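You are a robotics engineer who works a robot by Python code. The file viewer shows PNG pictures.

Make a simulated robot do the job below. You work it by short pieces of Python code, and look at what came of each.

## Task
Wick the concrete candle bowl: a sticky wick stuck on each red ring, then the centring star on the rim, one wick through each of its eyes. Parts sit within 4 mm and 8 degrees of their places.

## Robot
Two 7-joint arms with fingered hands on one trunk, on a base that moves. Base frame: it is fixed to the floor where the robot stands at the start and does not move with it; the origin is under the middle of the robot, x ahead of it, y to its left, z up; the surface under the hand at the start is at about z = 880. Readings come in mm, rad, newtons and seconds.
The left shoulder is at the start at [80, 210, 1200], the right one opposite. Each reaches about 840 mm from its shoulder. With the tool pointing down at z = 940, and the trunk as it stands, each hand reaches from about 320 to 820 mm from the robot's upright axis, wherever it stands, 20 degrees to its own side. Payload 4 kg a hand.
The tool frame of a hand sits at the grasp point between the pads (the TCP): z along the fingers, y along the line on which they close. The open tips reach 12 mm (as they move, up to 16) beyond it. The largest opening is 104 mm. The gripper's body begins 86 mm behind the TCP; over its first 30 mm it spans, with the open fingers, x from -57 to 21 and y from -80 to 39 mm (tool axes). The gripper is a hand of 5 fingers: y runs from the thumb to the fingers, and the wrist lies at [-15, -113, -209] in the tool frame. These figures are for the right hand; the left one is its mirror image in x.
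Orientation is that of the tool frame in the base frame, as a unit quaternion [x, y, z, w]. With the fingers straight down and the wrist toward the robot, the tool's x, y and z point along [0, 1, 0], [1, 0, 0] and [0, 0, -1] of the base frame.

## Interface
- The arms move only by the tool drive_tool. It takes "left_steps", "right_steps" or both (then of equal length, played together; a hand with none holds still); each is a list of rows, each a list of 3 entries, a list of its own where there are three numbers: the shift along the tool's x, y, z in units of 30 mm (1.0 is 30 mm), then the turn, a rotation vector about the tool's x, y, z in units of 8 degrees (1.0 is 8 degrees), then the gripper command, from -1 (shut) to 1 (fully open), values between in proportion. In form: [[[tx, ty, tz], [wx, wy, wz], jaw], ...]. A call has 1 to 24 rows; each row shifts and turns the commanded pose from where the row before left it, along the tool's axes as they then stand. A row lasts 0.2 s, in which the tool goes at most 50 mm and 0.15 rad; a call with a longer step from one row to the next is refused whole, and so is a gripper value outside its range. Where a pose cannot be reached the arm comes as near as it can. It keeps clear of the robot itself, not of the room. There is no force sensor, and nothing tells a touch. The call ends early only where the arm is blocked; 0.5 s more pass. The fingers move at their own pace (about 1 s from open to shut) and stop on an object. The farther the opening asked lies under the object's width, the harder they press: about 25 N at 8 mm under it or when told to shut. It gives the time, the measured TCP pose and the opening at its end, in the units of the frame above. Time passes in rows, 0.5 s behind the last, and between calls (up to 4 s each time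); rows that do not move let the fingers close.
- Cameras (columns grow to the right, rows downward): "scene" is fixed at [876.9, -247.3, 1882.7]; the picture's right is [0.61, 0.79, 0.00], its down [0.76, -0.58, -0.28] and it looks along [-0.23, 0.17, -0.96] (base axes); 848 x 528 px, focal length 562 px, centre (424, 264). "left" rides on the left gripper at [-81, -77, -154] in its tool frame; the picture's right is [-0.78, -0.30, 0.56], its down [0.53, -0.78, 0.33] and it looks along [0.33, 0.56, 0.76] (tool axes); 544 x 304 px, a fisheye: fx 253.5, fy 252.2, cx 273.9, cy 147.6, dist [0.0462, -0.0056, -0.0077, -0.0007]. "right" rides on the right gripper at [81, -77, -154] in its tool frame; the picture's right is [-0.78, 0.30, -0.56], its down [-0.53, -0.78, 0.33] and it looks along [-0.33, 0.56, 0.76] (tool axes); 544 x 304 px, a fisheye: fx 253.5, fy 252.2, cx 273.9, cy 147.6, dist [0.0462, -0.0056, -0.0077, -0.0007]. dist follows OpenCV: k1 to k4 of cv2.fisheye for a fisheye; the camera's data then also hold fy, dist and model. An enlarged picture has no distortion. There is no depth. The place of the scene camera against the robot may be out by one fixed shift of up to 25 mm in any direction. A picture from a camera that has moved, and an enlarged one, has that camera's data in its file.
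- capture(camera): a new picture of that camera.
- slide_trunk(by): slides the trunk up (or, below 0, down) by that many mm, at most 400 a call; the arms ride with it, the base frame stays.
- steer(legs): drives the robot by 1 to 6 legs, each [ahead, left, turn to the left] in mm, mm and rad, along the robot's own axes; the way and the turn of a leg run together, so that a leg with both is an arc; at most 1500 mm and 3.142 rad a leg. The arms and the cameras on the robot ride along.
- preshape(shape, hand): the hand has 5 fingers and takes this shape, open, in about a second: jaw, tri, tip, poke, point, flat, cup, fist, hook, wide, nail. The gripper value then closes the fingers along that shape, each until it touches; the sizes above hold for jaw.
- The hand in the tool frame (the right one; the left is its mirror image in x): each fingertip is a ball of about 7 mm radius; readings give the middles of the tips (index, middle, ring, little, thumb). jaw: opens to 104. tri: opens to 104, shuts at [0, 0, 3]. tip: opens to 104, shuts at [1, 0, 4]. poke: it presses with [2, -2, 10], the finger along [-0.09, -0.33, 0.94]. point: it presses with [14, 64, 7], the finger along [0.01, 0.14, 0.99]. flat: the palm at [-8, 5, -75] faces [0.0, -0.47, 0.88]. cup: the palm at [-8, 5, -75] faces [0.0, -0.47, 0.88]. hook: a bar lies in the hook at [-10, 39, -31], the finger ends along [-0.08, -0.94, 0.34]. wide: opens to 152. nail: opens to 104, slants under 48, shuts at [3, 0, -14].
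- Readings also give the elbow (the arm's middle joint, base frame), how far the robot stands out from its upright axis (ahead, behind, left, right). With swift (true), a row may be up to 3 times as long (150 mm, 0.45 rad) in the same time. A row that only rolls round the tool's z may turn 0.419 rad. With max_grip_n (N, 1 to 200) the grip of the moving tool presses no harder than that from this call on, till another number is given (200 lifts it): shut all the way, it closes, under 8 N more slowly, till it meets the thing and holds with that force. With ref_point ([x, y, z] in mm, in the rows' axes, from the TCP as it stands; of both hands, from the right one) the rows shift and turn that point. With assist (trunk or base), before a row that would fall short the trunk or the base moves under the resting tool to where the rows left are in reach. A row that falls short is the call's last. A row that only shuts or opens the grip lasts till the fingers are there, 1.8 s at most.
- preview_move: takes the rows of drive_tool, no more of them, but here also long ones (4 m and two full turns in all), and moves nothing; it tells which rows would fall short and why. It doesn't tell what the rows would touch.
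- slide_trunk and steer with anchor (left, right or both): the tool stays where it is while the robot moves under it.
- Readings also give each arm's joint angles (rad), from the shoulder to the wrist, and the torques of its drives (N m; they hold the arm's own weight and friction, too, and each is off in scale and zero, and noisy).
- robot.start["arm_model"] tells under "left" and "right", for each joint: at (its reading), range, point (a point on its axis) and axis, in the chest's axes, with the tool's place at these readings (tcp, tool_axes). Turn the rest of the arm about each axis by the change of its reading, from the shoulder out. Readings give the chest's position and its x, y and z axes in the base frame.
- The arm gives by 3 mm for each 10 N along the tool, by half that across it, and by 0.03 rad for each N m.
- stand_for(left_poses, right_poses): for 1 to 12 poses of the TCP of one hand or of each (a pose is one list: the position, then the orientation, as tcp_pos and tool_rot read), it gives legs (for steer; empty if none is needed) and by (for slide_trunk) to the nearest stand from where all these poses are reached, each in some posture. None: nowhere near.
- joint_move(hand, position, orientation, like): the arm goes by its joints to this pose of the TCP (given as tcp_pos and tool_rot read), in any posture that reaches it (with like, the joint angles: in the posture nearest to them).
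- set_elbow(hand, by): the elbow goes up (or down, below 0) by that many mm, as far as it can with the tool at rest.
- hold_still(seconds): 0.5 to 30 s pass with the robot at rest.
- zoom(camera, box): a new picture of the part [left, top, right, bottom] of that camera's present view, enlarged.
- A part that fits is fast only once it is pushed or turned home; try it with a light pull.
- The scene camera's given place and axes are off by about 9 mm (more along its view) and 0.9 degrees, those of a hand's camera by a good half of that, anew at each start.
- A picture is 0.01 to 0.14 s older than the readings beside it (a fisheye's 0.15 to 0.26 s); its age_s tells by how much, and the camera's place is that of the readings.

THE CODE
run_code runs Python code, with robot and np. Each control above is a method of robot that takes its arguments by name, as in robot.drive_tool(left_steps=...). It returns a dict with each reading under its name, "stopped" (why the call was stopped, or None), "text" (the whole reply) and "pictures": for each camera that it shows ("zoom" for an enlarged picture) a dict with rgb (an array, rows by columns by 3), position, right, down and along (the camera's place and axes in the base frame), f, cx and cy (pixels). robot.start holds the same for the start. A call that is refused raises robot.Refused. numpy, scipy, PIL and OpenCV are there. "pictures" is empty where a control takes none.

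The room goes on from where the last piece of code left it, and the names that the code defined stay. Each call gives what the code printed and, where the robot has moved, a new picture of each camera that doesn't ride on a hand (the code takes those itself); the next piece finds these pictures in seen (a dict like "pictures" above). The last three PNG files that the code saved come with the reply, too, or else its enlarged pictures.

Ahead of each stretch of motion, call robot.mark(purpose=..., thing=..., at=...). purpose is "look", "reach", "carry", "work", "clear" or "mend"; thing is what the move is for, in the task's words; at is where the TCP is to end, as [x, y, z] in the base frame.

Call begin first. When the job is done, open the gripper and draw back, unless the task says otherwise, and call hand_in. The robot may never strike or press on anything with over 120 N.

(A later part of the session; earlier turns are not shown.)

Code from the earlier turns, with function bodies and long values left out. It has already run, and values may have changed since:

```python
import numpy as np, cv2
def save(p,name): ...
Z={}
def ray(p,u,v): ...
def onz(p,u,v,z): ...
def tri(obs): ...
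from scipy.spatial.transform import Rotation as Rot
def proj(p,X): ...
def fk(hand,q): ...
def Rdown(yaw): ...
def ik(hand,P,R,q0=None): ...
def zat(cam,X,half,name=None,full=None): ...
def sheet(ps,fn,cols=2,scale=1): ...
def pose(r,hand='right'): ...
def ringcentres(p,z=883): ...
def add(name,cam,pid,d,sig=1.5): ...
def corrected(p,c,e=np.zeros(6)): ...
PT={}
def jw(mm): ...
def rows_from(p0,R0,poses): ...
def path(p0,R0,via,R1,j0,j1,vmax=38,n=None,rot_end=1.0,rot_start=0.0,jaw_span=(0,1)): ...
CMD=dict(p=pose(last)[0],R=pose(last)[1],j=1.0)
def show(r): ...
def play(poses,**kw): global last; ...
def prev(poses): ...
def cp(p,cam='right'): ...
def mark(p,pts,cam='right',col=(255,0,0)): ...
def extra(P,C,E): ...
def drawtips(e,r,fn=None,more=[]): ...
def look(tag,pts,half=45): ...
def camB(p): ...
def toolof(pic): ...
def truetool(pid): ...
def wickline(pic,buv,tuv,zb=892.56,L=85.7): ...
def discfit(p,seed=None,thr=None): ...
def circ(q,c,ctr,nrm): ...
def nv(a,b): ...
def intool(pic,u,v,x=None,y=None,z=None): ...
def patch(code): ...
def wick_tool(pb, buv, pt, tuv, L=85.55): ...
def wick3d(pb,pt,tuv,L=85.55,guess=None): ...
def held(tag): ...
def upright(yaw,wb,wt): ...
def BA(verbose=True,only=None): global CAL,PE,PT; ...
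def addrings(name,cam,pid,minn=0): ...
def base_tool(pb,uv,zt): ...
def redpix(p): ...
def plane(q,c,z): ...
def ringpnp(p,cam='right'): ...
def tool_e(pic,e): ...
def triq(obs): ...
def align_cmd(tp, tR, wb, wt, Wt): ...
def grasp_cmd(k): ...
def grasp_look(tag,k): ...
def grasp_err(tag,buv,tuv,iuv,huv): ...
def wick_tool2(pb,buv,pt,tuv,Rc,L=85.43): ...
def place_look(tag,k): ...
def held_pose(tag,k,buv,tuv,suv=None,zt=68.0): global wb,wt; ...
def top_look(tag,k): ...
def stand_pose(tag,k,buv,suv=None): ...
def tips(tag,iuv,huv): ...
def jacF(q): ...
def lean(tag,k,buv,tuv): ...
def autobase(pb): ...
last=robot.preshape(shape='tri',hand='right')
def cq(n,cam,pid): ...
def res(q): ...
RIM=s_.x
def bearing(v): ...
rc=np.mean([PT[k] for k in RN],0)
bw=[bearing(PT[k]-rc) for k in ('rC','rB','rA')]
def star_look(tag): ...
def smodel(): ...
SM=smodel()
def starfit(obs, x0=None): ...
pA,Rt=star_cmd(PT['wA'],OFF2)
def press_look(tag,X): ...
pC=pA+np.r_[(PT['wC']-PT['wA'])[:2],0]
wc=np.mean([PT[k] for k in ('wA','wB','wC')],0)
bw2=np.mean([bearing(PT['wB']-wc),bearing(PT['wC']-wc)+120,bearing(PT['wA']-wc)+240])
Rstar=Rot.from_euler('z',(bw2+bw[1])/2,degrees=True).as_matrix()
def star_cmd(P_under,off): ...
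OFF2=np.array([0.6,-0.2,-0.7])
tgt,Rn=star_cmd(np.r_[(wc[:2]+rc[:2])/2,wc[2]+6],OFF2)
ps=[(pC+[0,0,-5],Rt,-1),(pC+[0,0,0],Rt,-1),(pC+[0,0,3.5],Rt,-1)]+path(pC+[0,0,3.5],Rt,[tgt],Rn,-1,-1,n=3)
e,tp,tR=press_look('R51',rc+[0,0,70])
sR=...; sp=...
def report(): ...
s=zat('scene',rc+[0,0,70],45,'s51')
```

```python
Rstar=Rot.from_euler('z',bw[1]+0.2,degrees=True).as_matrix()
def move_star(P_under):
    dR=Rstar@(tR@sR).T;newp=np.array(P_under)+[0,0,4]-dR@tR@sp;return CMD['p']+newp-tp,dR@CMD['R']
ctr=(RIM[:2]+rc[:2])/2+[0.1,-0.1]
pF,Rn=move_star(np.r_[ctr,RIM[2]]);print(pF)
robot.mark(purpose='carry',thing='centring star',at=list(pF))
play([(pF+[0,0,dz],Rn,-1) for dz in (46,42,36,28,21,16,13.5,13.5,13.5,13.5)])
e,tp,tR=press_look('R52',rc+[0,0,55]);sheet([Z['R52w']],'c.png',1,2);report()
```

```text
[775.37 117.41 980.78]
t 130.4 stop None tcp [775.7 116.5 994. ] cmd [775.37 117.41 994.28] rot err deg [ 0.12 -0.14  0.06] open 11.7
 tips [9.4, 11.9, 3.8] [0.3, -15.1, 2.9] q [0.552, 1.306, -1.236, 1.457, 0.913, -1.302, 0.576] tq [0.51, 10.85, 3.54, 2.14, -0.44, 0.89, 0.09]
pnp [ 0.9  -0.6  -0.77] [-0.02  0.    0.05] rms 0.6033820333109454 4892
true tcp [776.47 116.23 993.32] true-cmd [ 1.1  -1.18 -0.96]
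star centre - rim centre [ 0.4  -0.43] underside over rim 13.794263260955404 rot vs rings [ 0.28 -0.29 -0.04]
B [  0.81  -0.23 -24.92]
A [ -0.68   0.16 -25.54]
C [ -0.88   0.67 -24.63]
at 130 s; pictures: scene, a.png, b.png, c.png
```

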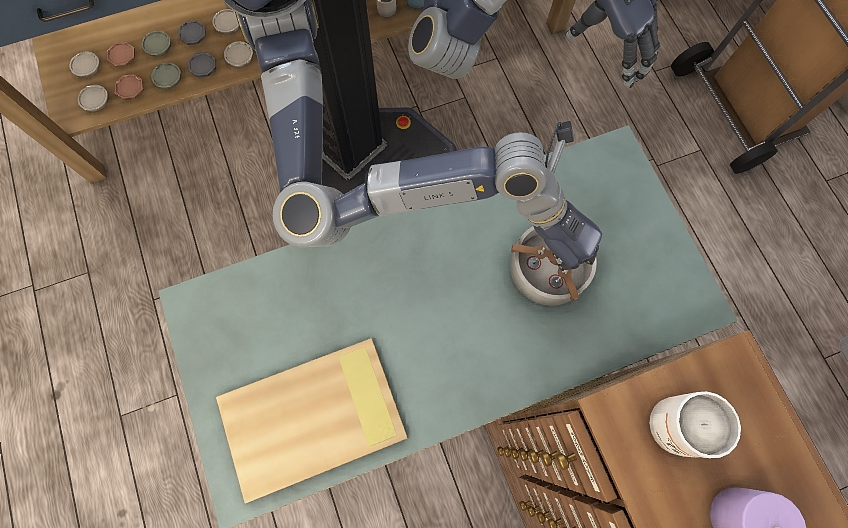

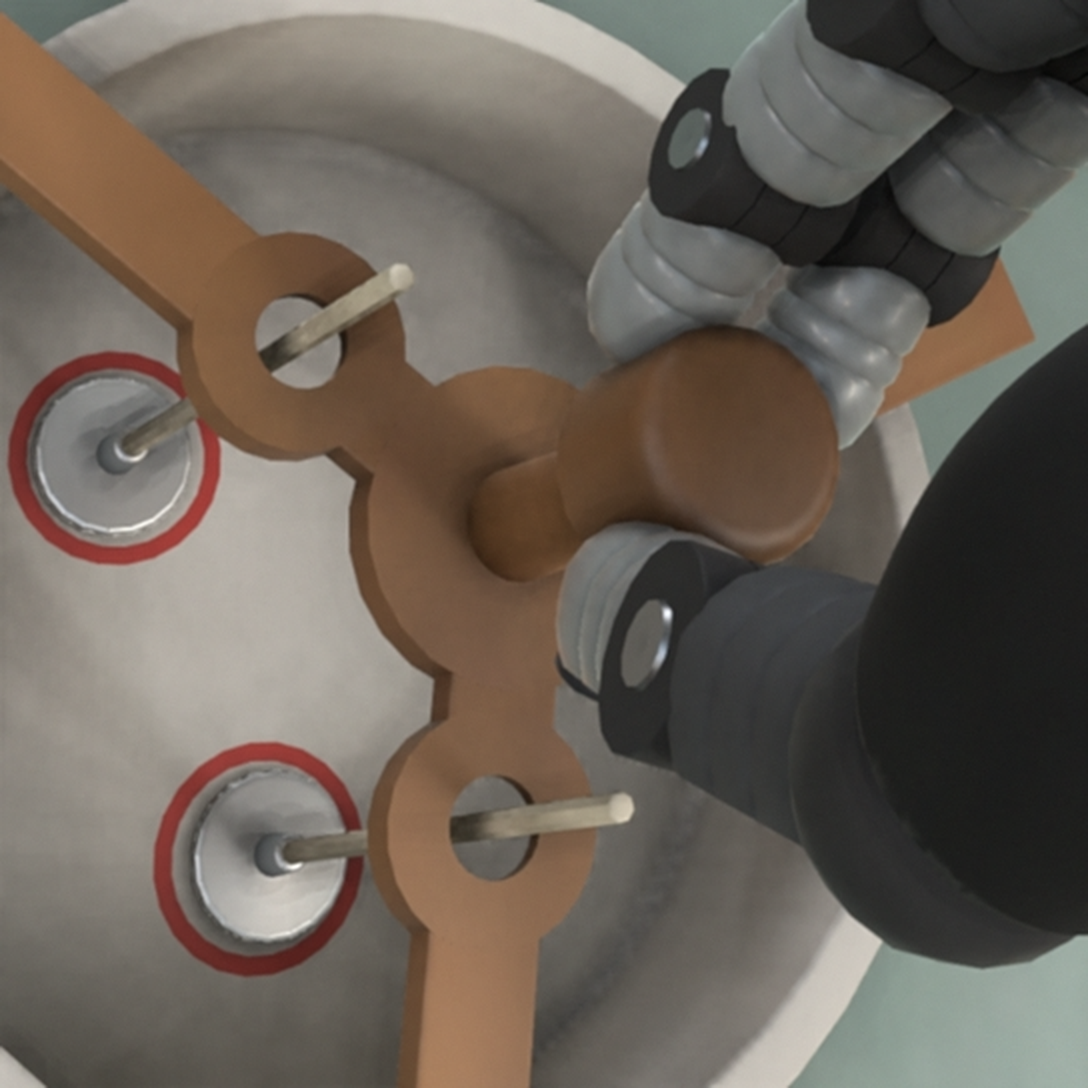

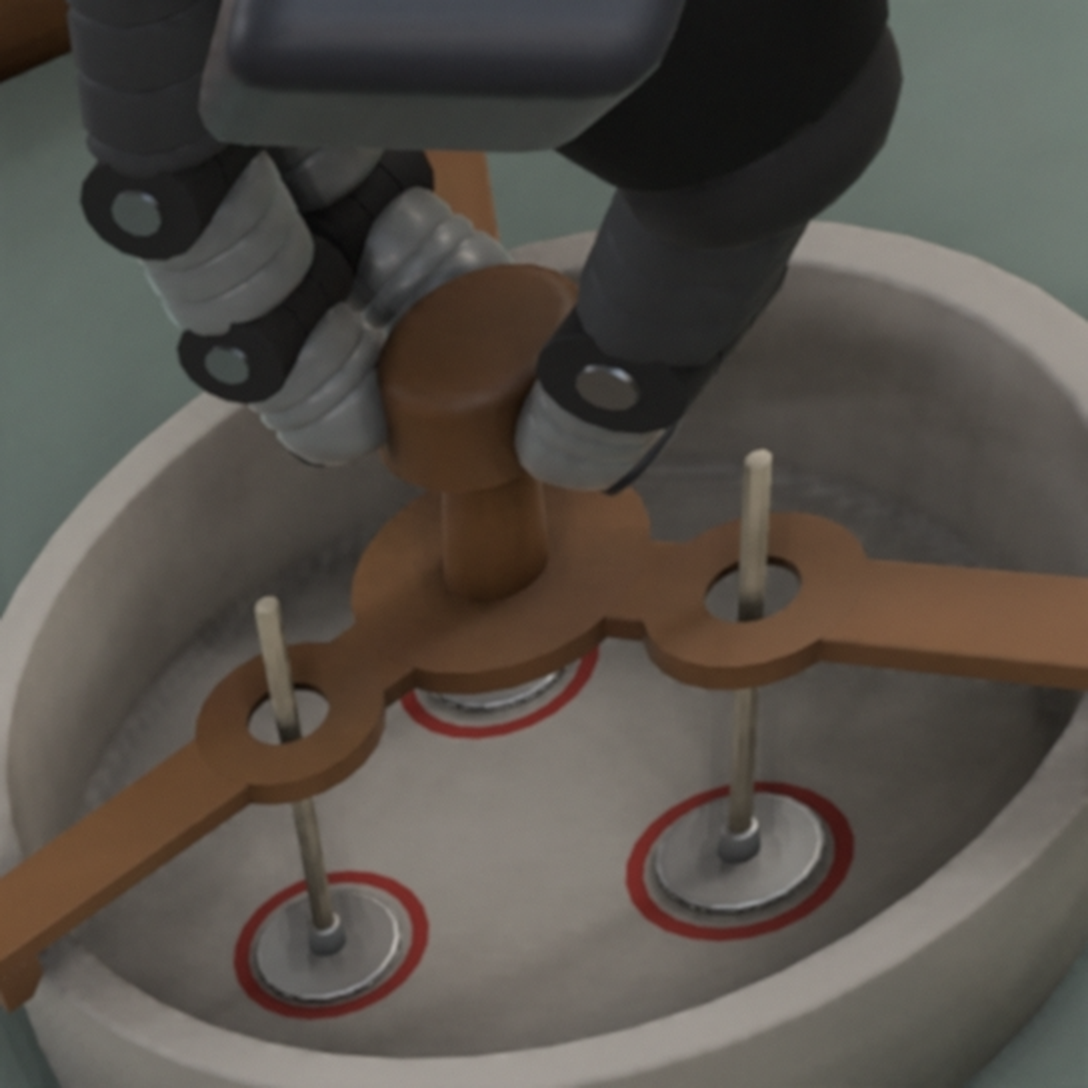

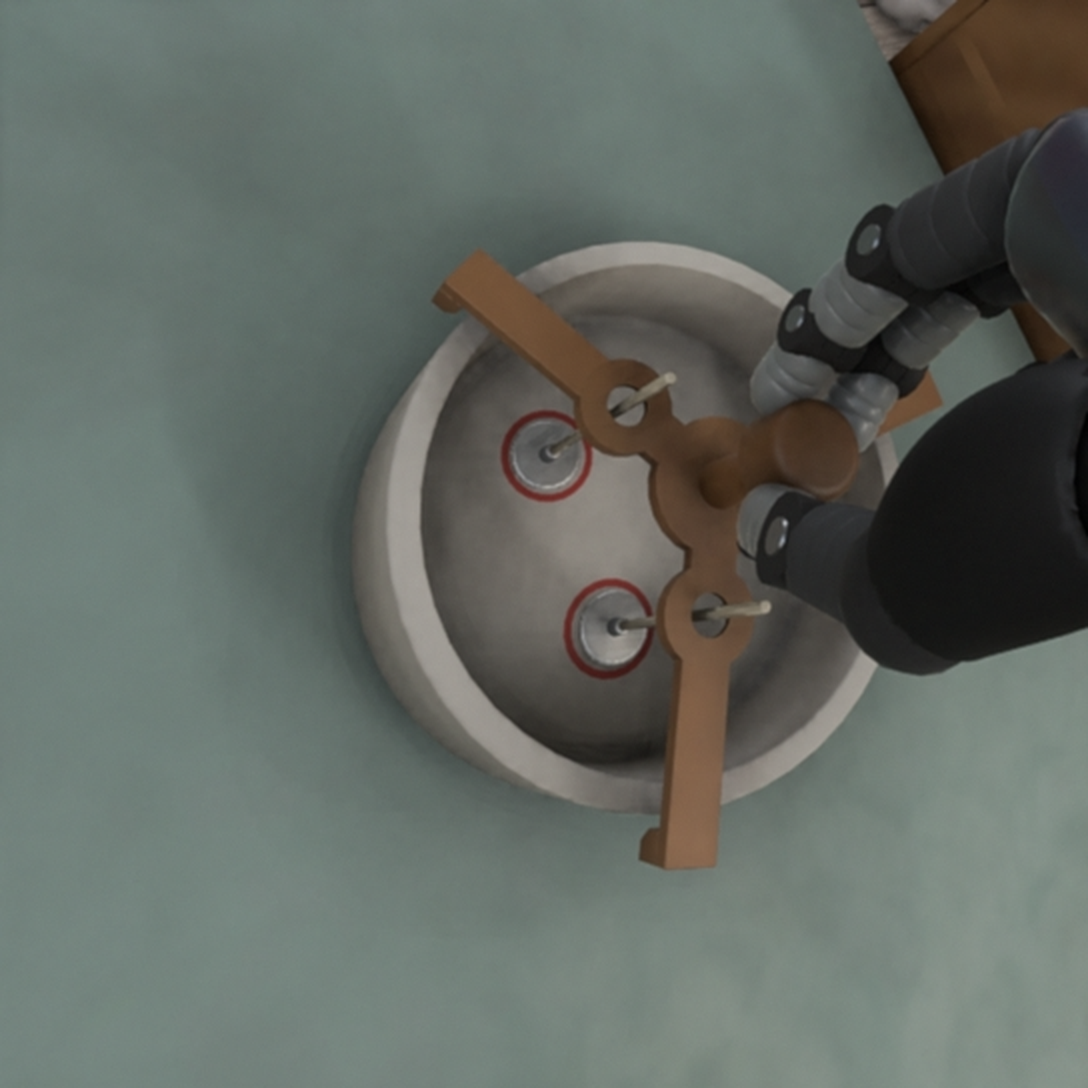

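```python
s=zat('scene',[776,117,960],42,'s_chk')
l=zat('left',[776,117,955],40,'l_chk')
r=zat('right',[776,117,955],85,'r_chk')
sheet([s],'a.png',1,1.5);sheet([l],'b.png',1,1.5);sheet([r],'c.png',1,1.5)
print(s['rgb'].shape)
```

```text
(528, 848, 3)
at 130 s; pictures: a.png, b.png, c.png
```

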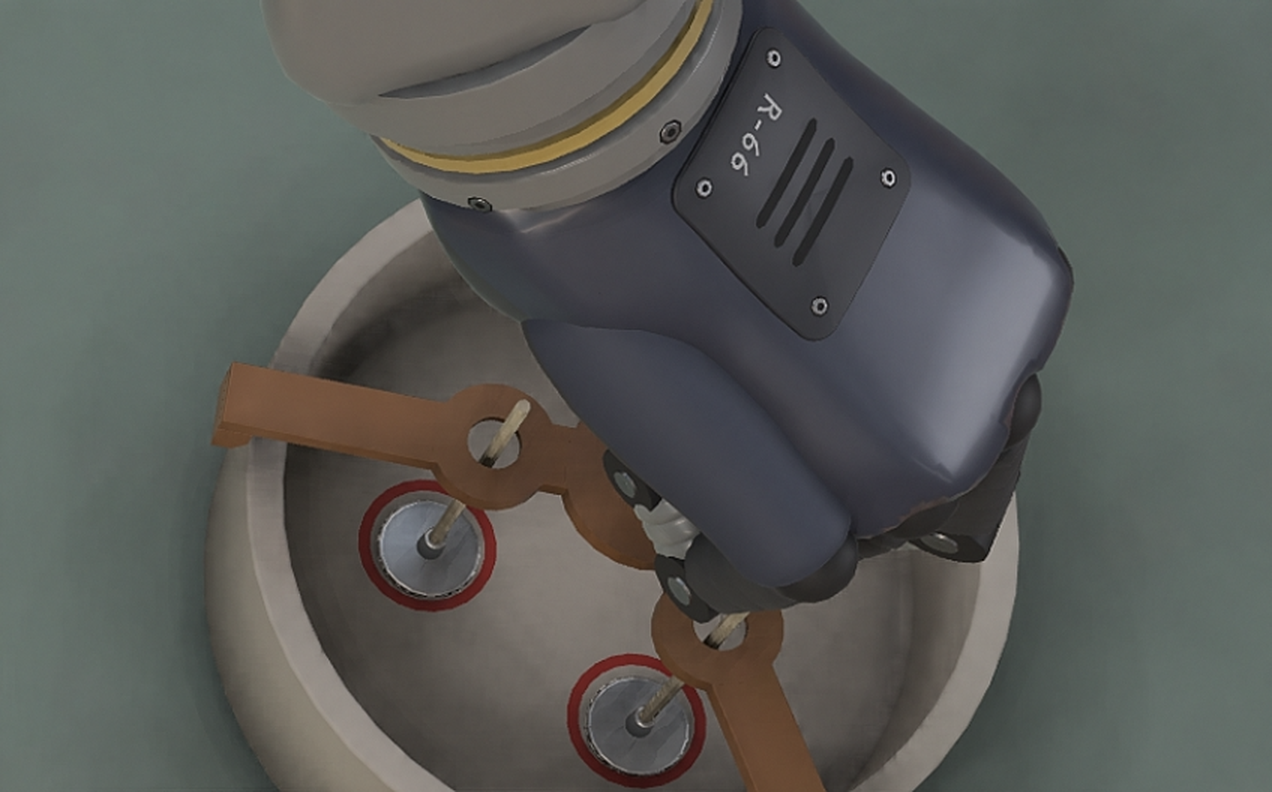

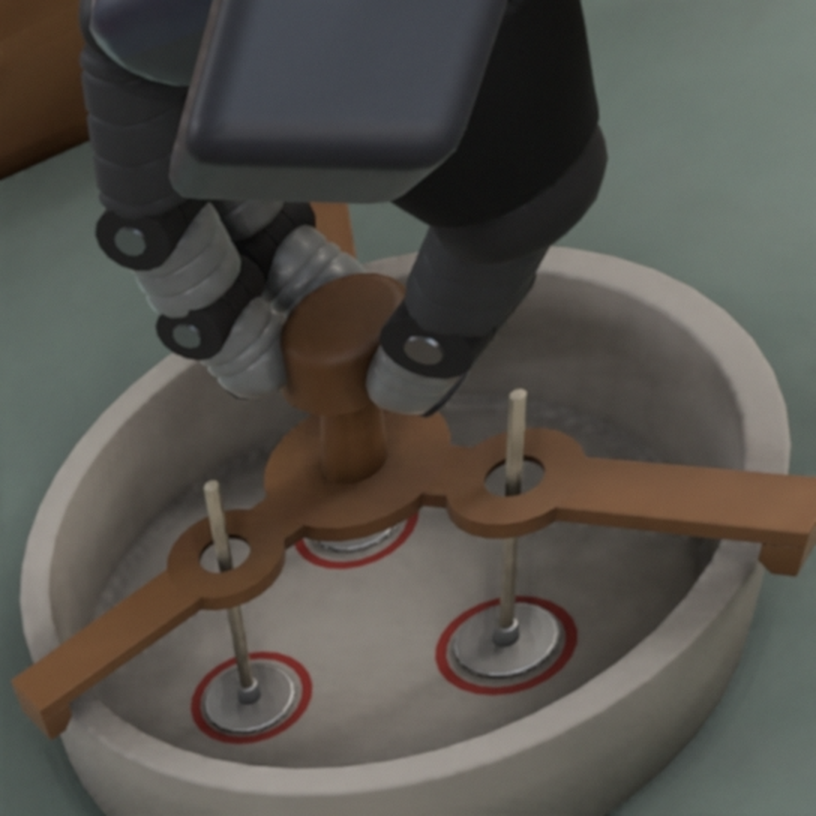

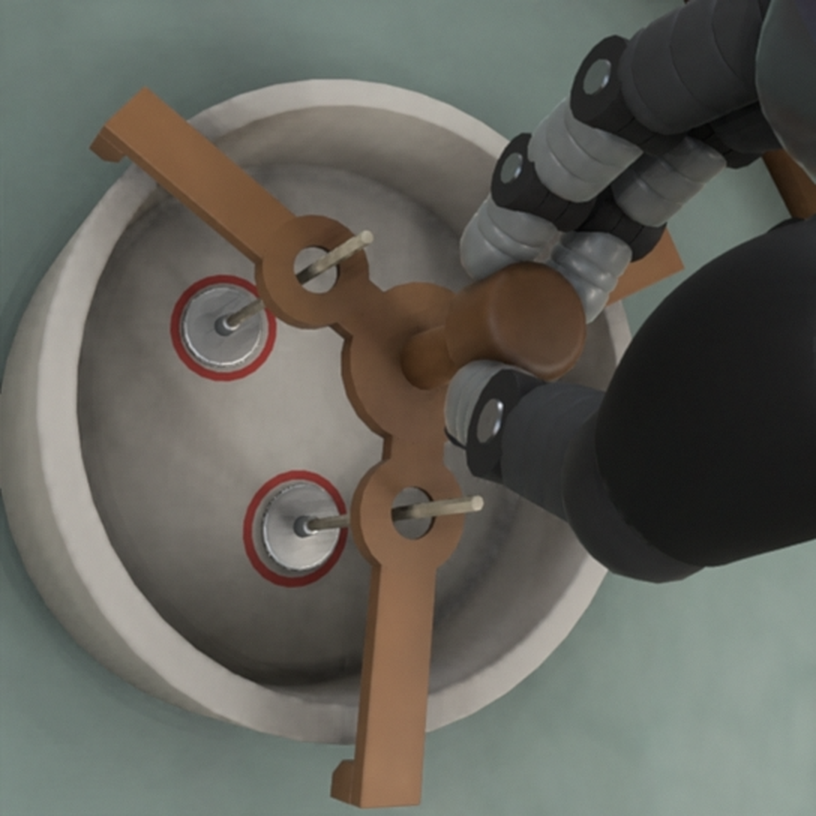

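```python
tgt=np.array(pF)+np.array([0,0,-1.2])
robot.mark(purpose='carry',thing='centring star',at=[float(x) for x in tgt])
ps=path(CMD['p'],CMD['R'],[tgt],CMD['R'],-1,-1,n=6)
ps+= [ps[-1]]*3
play(ps)
e,tp,tR=press_look('seat',[776,117,950])
report()
s=zat('scene',[776,117,945],46,'s_seat');sheet([s],'c.png',1,1.5)
```

```text
t 132.3 stop None tcp [775.7 118.5 979.4] cmd [775.37 117.41 979.58] rot err deg [ 0.12 -0.14  0.22] open 12.4
 tips [9.4, 12.1, 3.6] [0.3, -15.1, 2.9] q [0.555, 1.274, -1.253, 1.457, 0.887, -1.279, 0.578] tq [0.28, 10.61, 3.47, 2.59, -0.51, 0.87, 0.09]
pnp [ 0.97 -0.35 -0.5 ] [-0.01  0.    0.03] rms 0.6045222158383757 4535
true tcp [776.28 116.03 979.01] true-cmd [ 0.91 -1.38 -0.58]
star centre - rim centre [ 0.24 -0.67] underside over rim -0.519966426152564 rot vs rings [ 0.22 -0.33  0.02]
B [  0.62  -0.48 -39.26]
A [ -0.82  -0.1  -39.86]
C [ -1.03   0.46 -38.91]
at 132 s; pictures: scene, a.png, b.png, c.png
```

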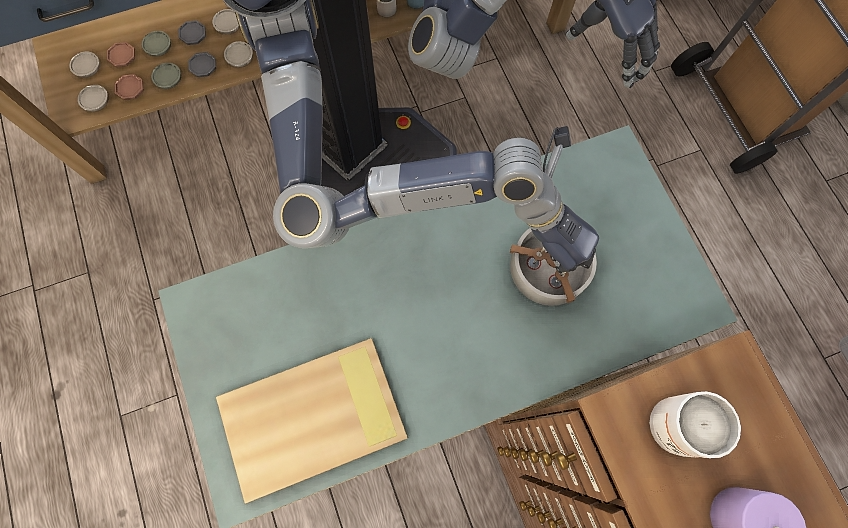

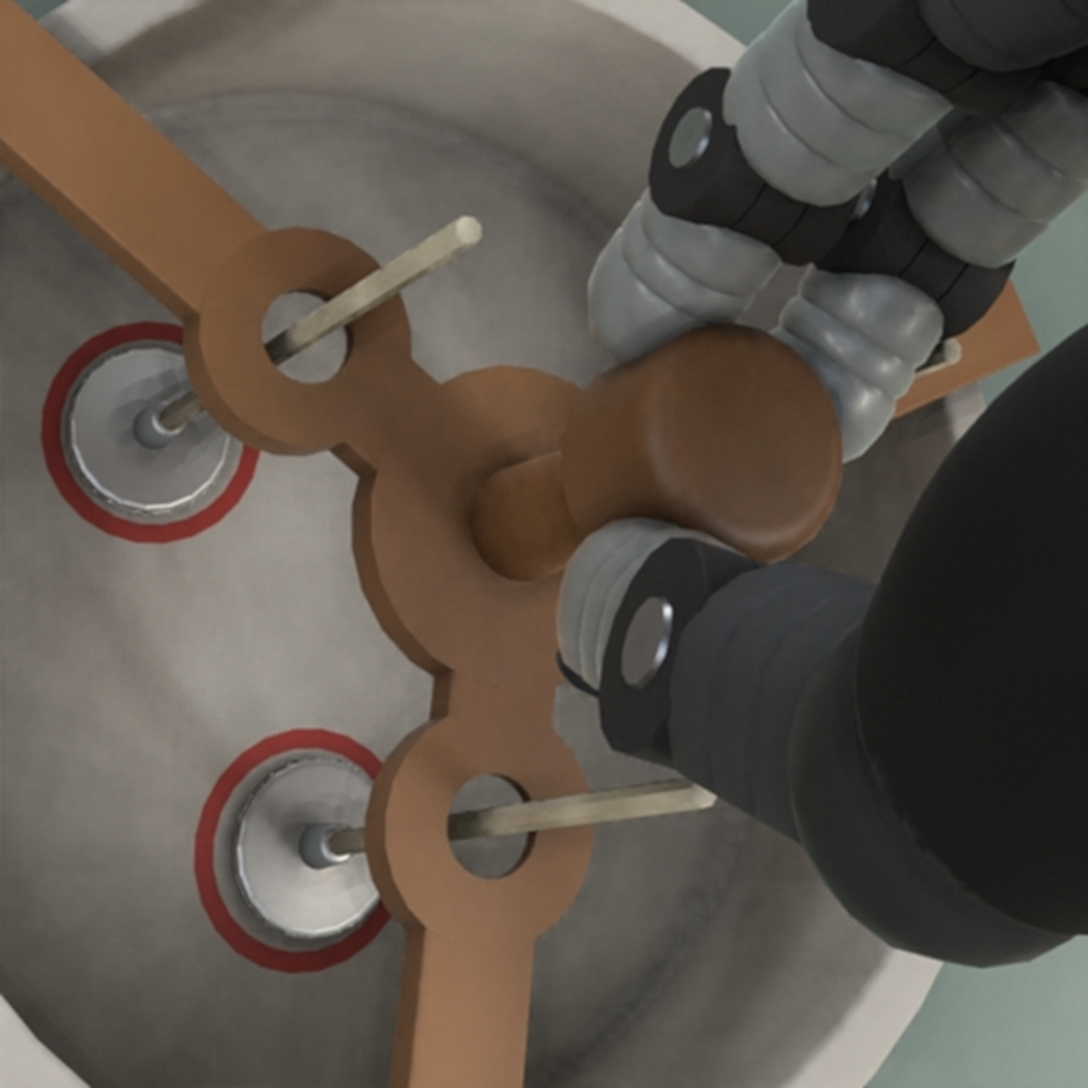

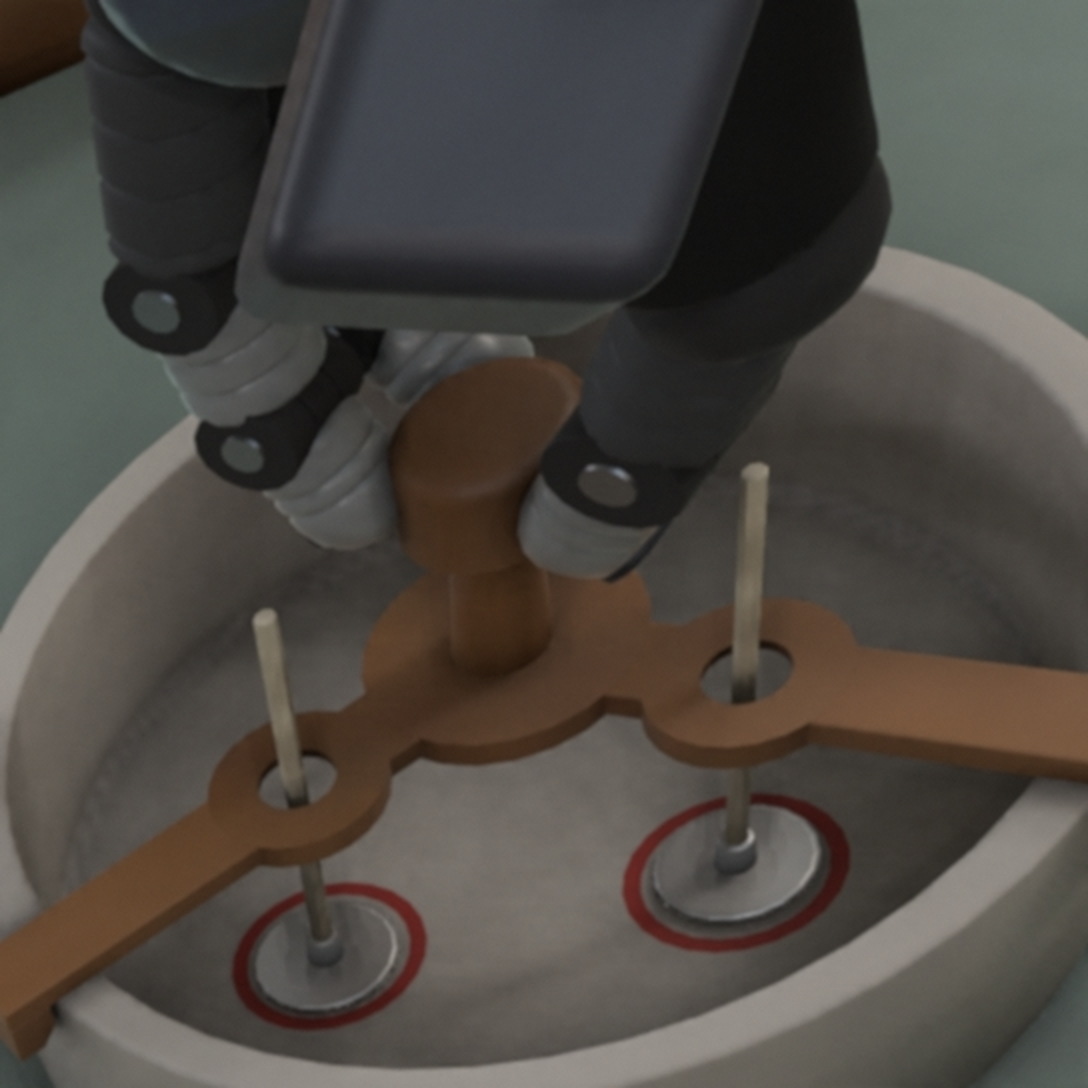

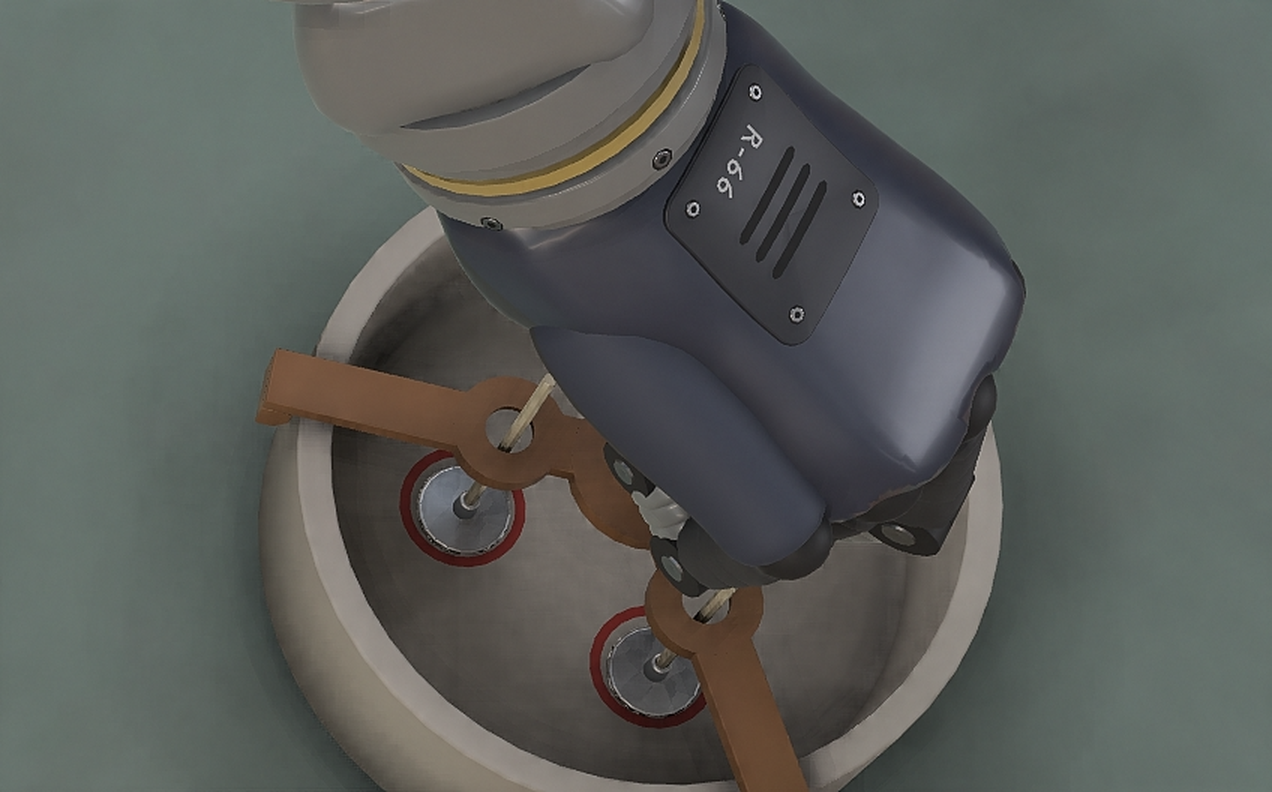

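```python
tgt=CMD['p']+np.array([0,0,-2.2])
robot.mark(purpose='work',thing='centring star',at=[float(x) for x in tgt])
ps=path(CMD['p'],CMD['R'],[tgt],CMD['R'],-1,-1,n=2)
ps+= [ps[-1]]*3
play(ps)
e,tp,tR=press_look('seat2',[776,117,950])
report()
l=zat('left',[776,117,940],52,'l_seat');sheet([l],'c.png',1,2)
```

```text
t 133.4 stop None tcp [776.2 118.6 979.2] cmd [775.37 117.41 977.38] rot err deg [ 0.22 -0.21  0.22] open 12.6
 tips [9.4, 12.1, 3.6] [0.3, -15.1, 2.9] q [0.553, 1.272, -1.253, 1.454, 0.887, -1.276, 0.574] tq [1.01, 9.66, 2.7, 1.69, -0.44, 0.66, 0.08]
pnp [ 0.58  0.14 -0.37] [-0.01  0.    0.03] rms 0.6069497795100205 4528
true tcp [776.41 116.7  978.83] true-cmd [ 1.04 -0.71  1.45]
star centre - rim centre [0.42 0.04] underside over rim -0.6962203918000114 rot vs rings [ 0.29 -0.4   0.03]
B [  0.8    0.24 -39.42]
A [ -0.64   0.61 -40.08]
C [ -0.85   1.18 -39.06]
at 133 s; pictures: scene, a.png, b.png, c.png
```

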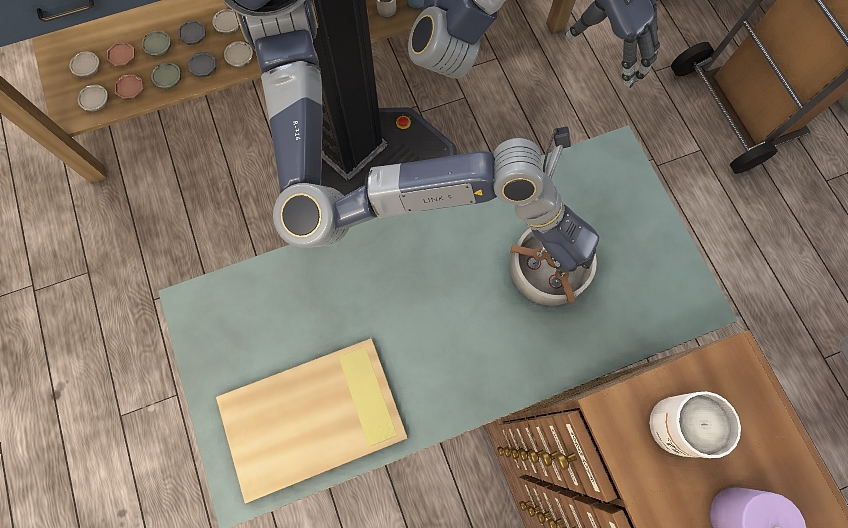

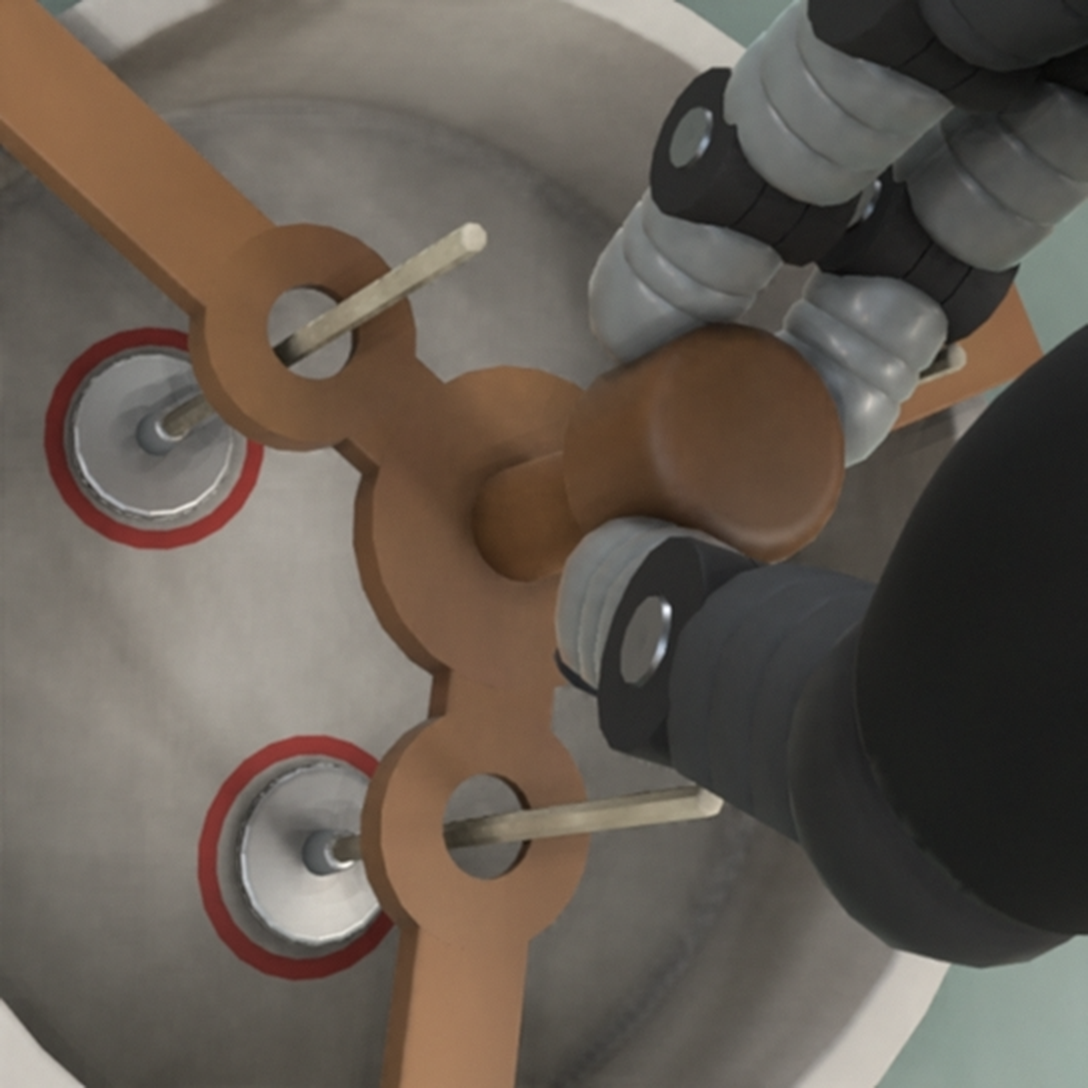

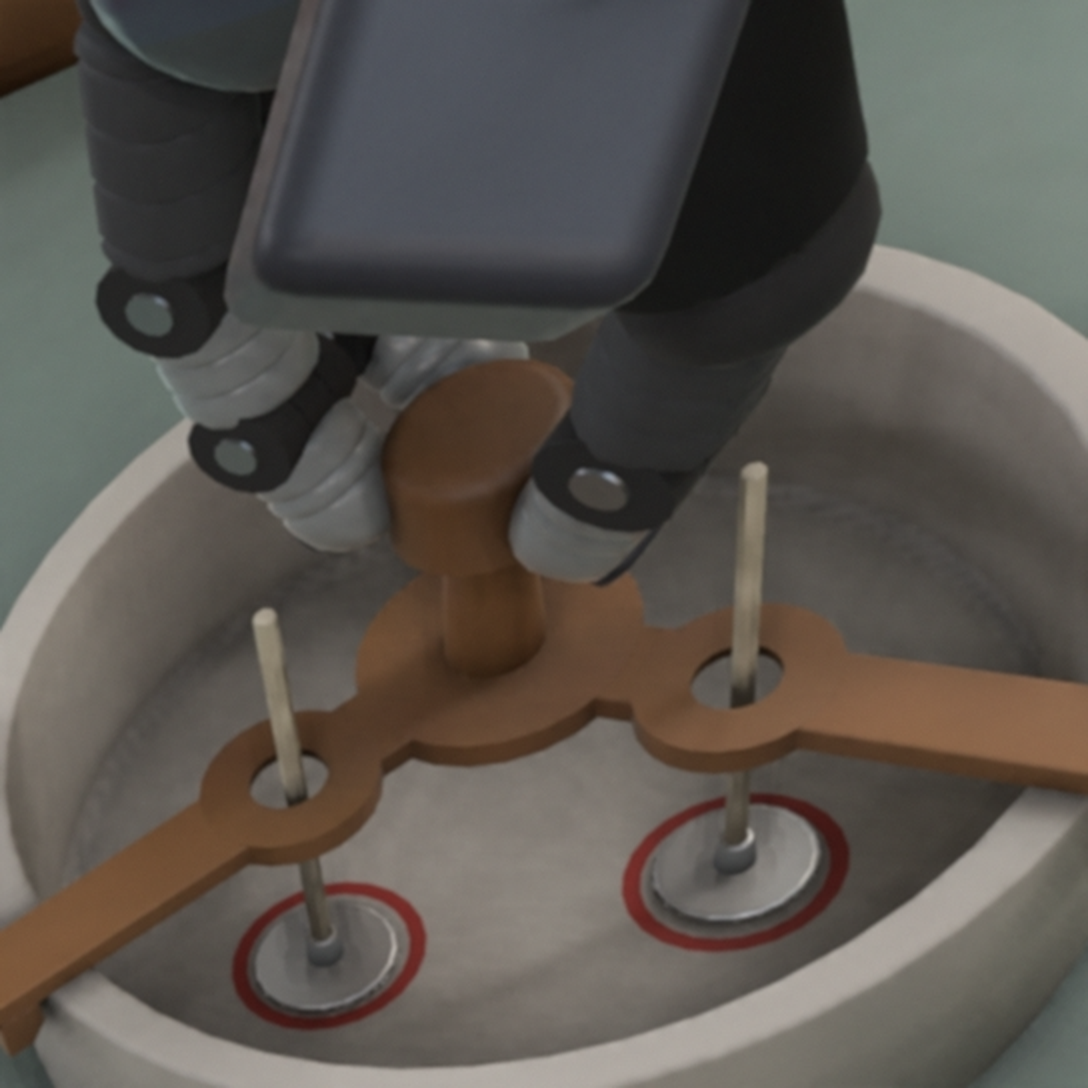

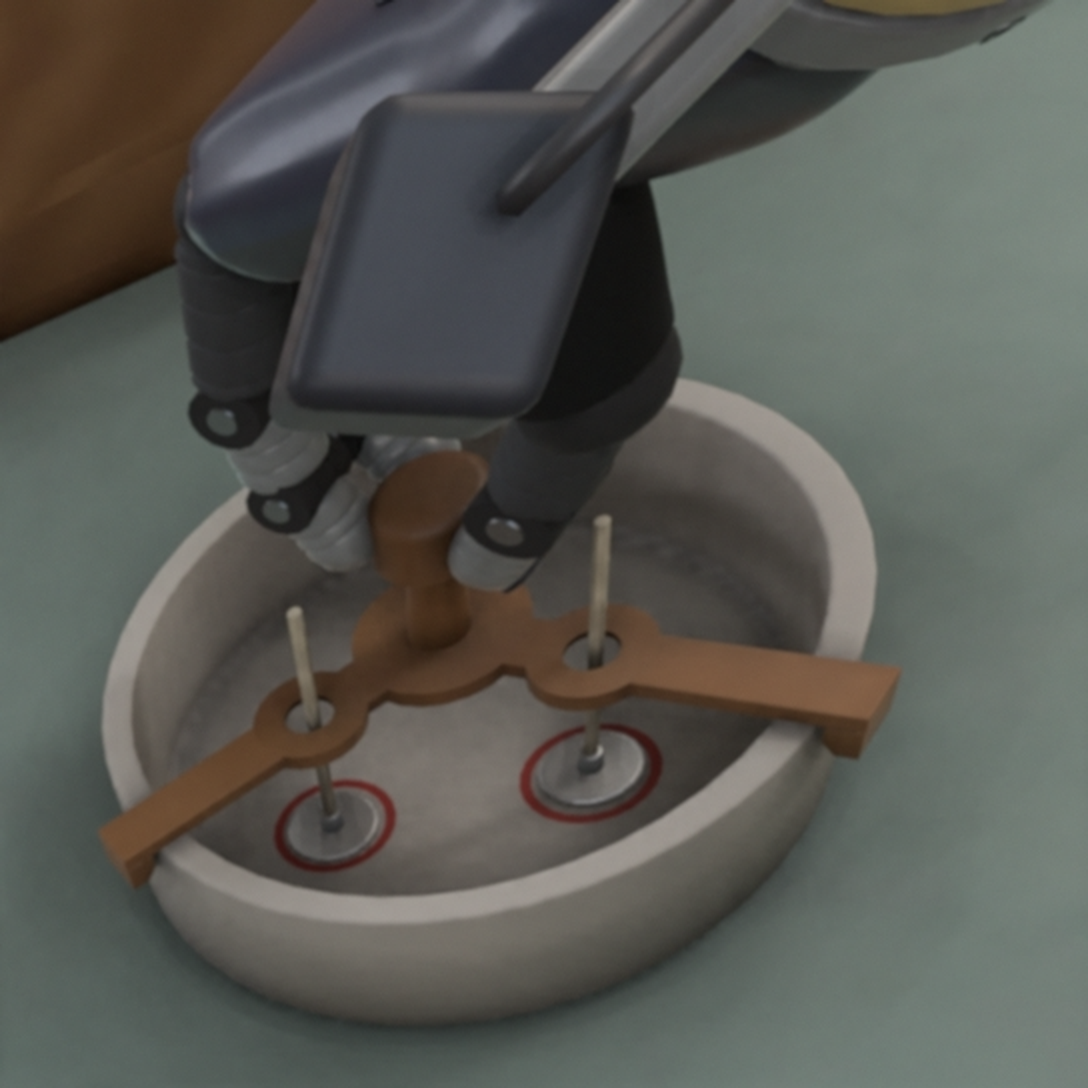

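```python
for k in 'ABC':
    print(k, tR.T@(PT['w'+k]-tp))
print([k for k in last.keys()])
for k in last:
    if 'tip' in k: print(k,last[k])
print(np.degrees(np.arctan2(CMD['R'][1,1],CMD['R'][0,1])))
```

```text
A [ -9.68 -28.14  -0.45]
B [29.5   5.83  0.43]
C [-21.59  22.55   0.15]
['stopped', 'text', 'time_s', 'left_tcp_pos', 'left_tool_rot', 'left_opening', 'left_shape', 'left_fingertips', 'left_joint angles', 'left_joint torques', 'left_elbow', 'right_tcp_pos', 'right_tool_rot', 'right_opening', 'right_shape', 'right_fingertips', 'right_joint angles', 'right_joint torques', 'right_elbow', "right joints allow a turn about the tool's z of", 'trunk travel left (down, up)', 'robot x, y, heading', 'stands out', 'chest position', 'chest axes', 'pictures']
left_fingertips [[-6.3, 58.1, 3.2], [10.9, 58.6, 4.1], [27.9, 60.3, -0.6], [42.7, 57.7, -19.4], [-0.2, -59.3, 1.5]]
right_fingertips [[9.4, 12.1, 3.6], [-9.6, 11.6, 3.1], [-24.6, -5.8, -65.3], [-36.6, -5.8, -70.9], [0.3, -15.1, 2.9]]
23.191601278319073
at 133 s; pictures: none, as the robot has not moved
```

```python
p0=CMD['p'].copy();R=CMD['R']
up=np.array([p0[0],p0[1],1016.])
robot.mark(purpose='clear',thing='centring star',at=[float(x) for x in up])
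ps=[(p0+[0,0,1.2],R,-1),(p0+[0,0,2.2],R,jw(26)),(p0+[0,0,2.2],R,jw(26)),(p0+[0,0,2.2],R,jw(26))]
ps+=path(p0+[0,0,2.2],R,[up],R,jw(26),jw(26),n=5)
ps+=[ps[-1]]*2
play(ps)
F=robot.capture(camera='right')['pictures']['right']
r=zat('right',[776,117,945],75,'r_rel',F)
l=zat('left',[776,117,945],52,'l_rel')
s=zat('scene',[776,117,945],50,'s_rel')
sheet([r],'a.png',1,2);sheet([l],'b.png',1,2);sheet([s],'c.png',1,1.5)
```

```text
t 135.8 stop None tcp [ 775.6  119.  1016. ] cmd [ 775.37  117.41 1016.  ] rot err deg [ 0.12 -0.14  0.06] open 26.0
 tips [8.4, 19.7, 3.9] [-0.4, -20.7, 3.1] q [0.539, 1.347, -1.208, 1.45, 0.948, -1.339, 0.572] tq [0.44, 10.79, 3.89, 1.82, -0.39, 0.99, 0.04]
at 136 s; pictures: scene, a.png, b.png, c.png
```

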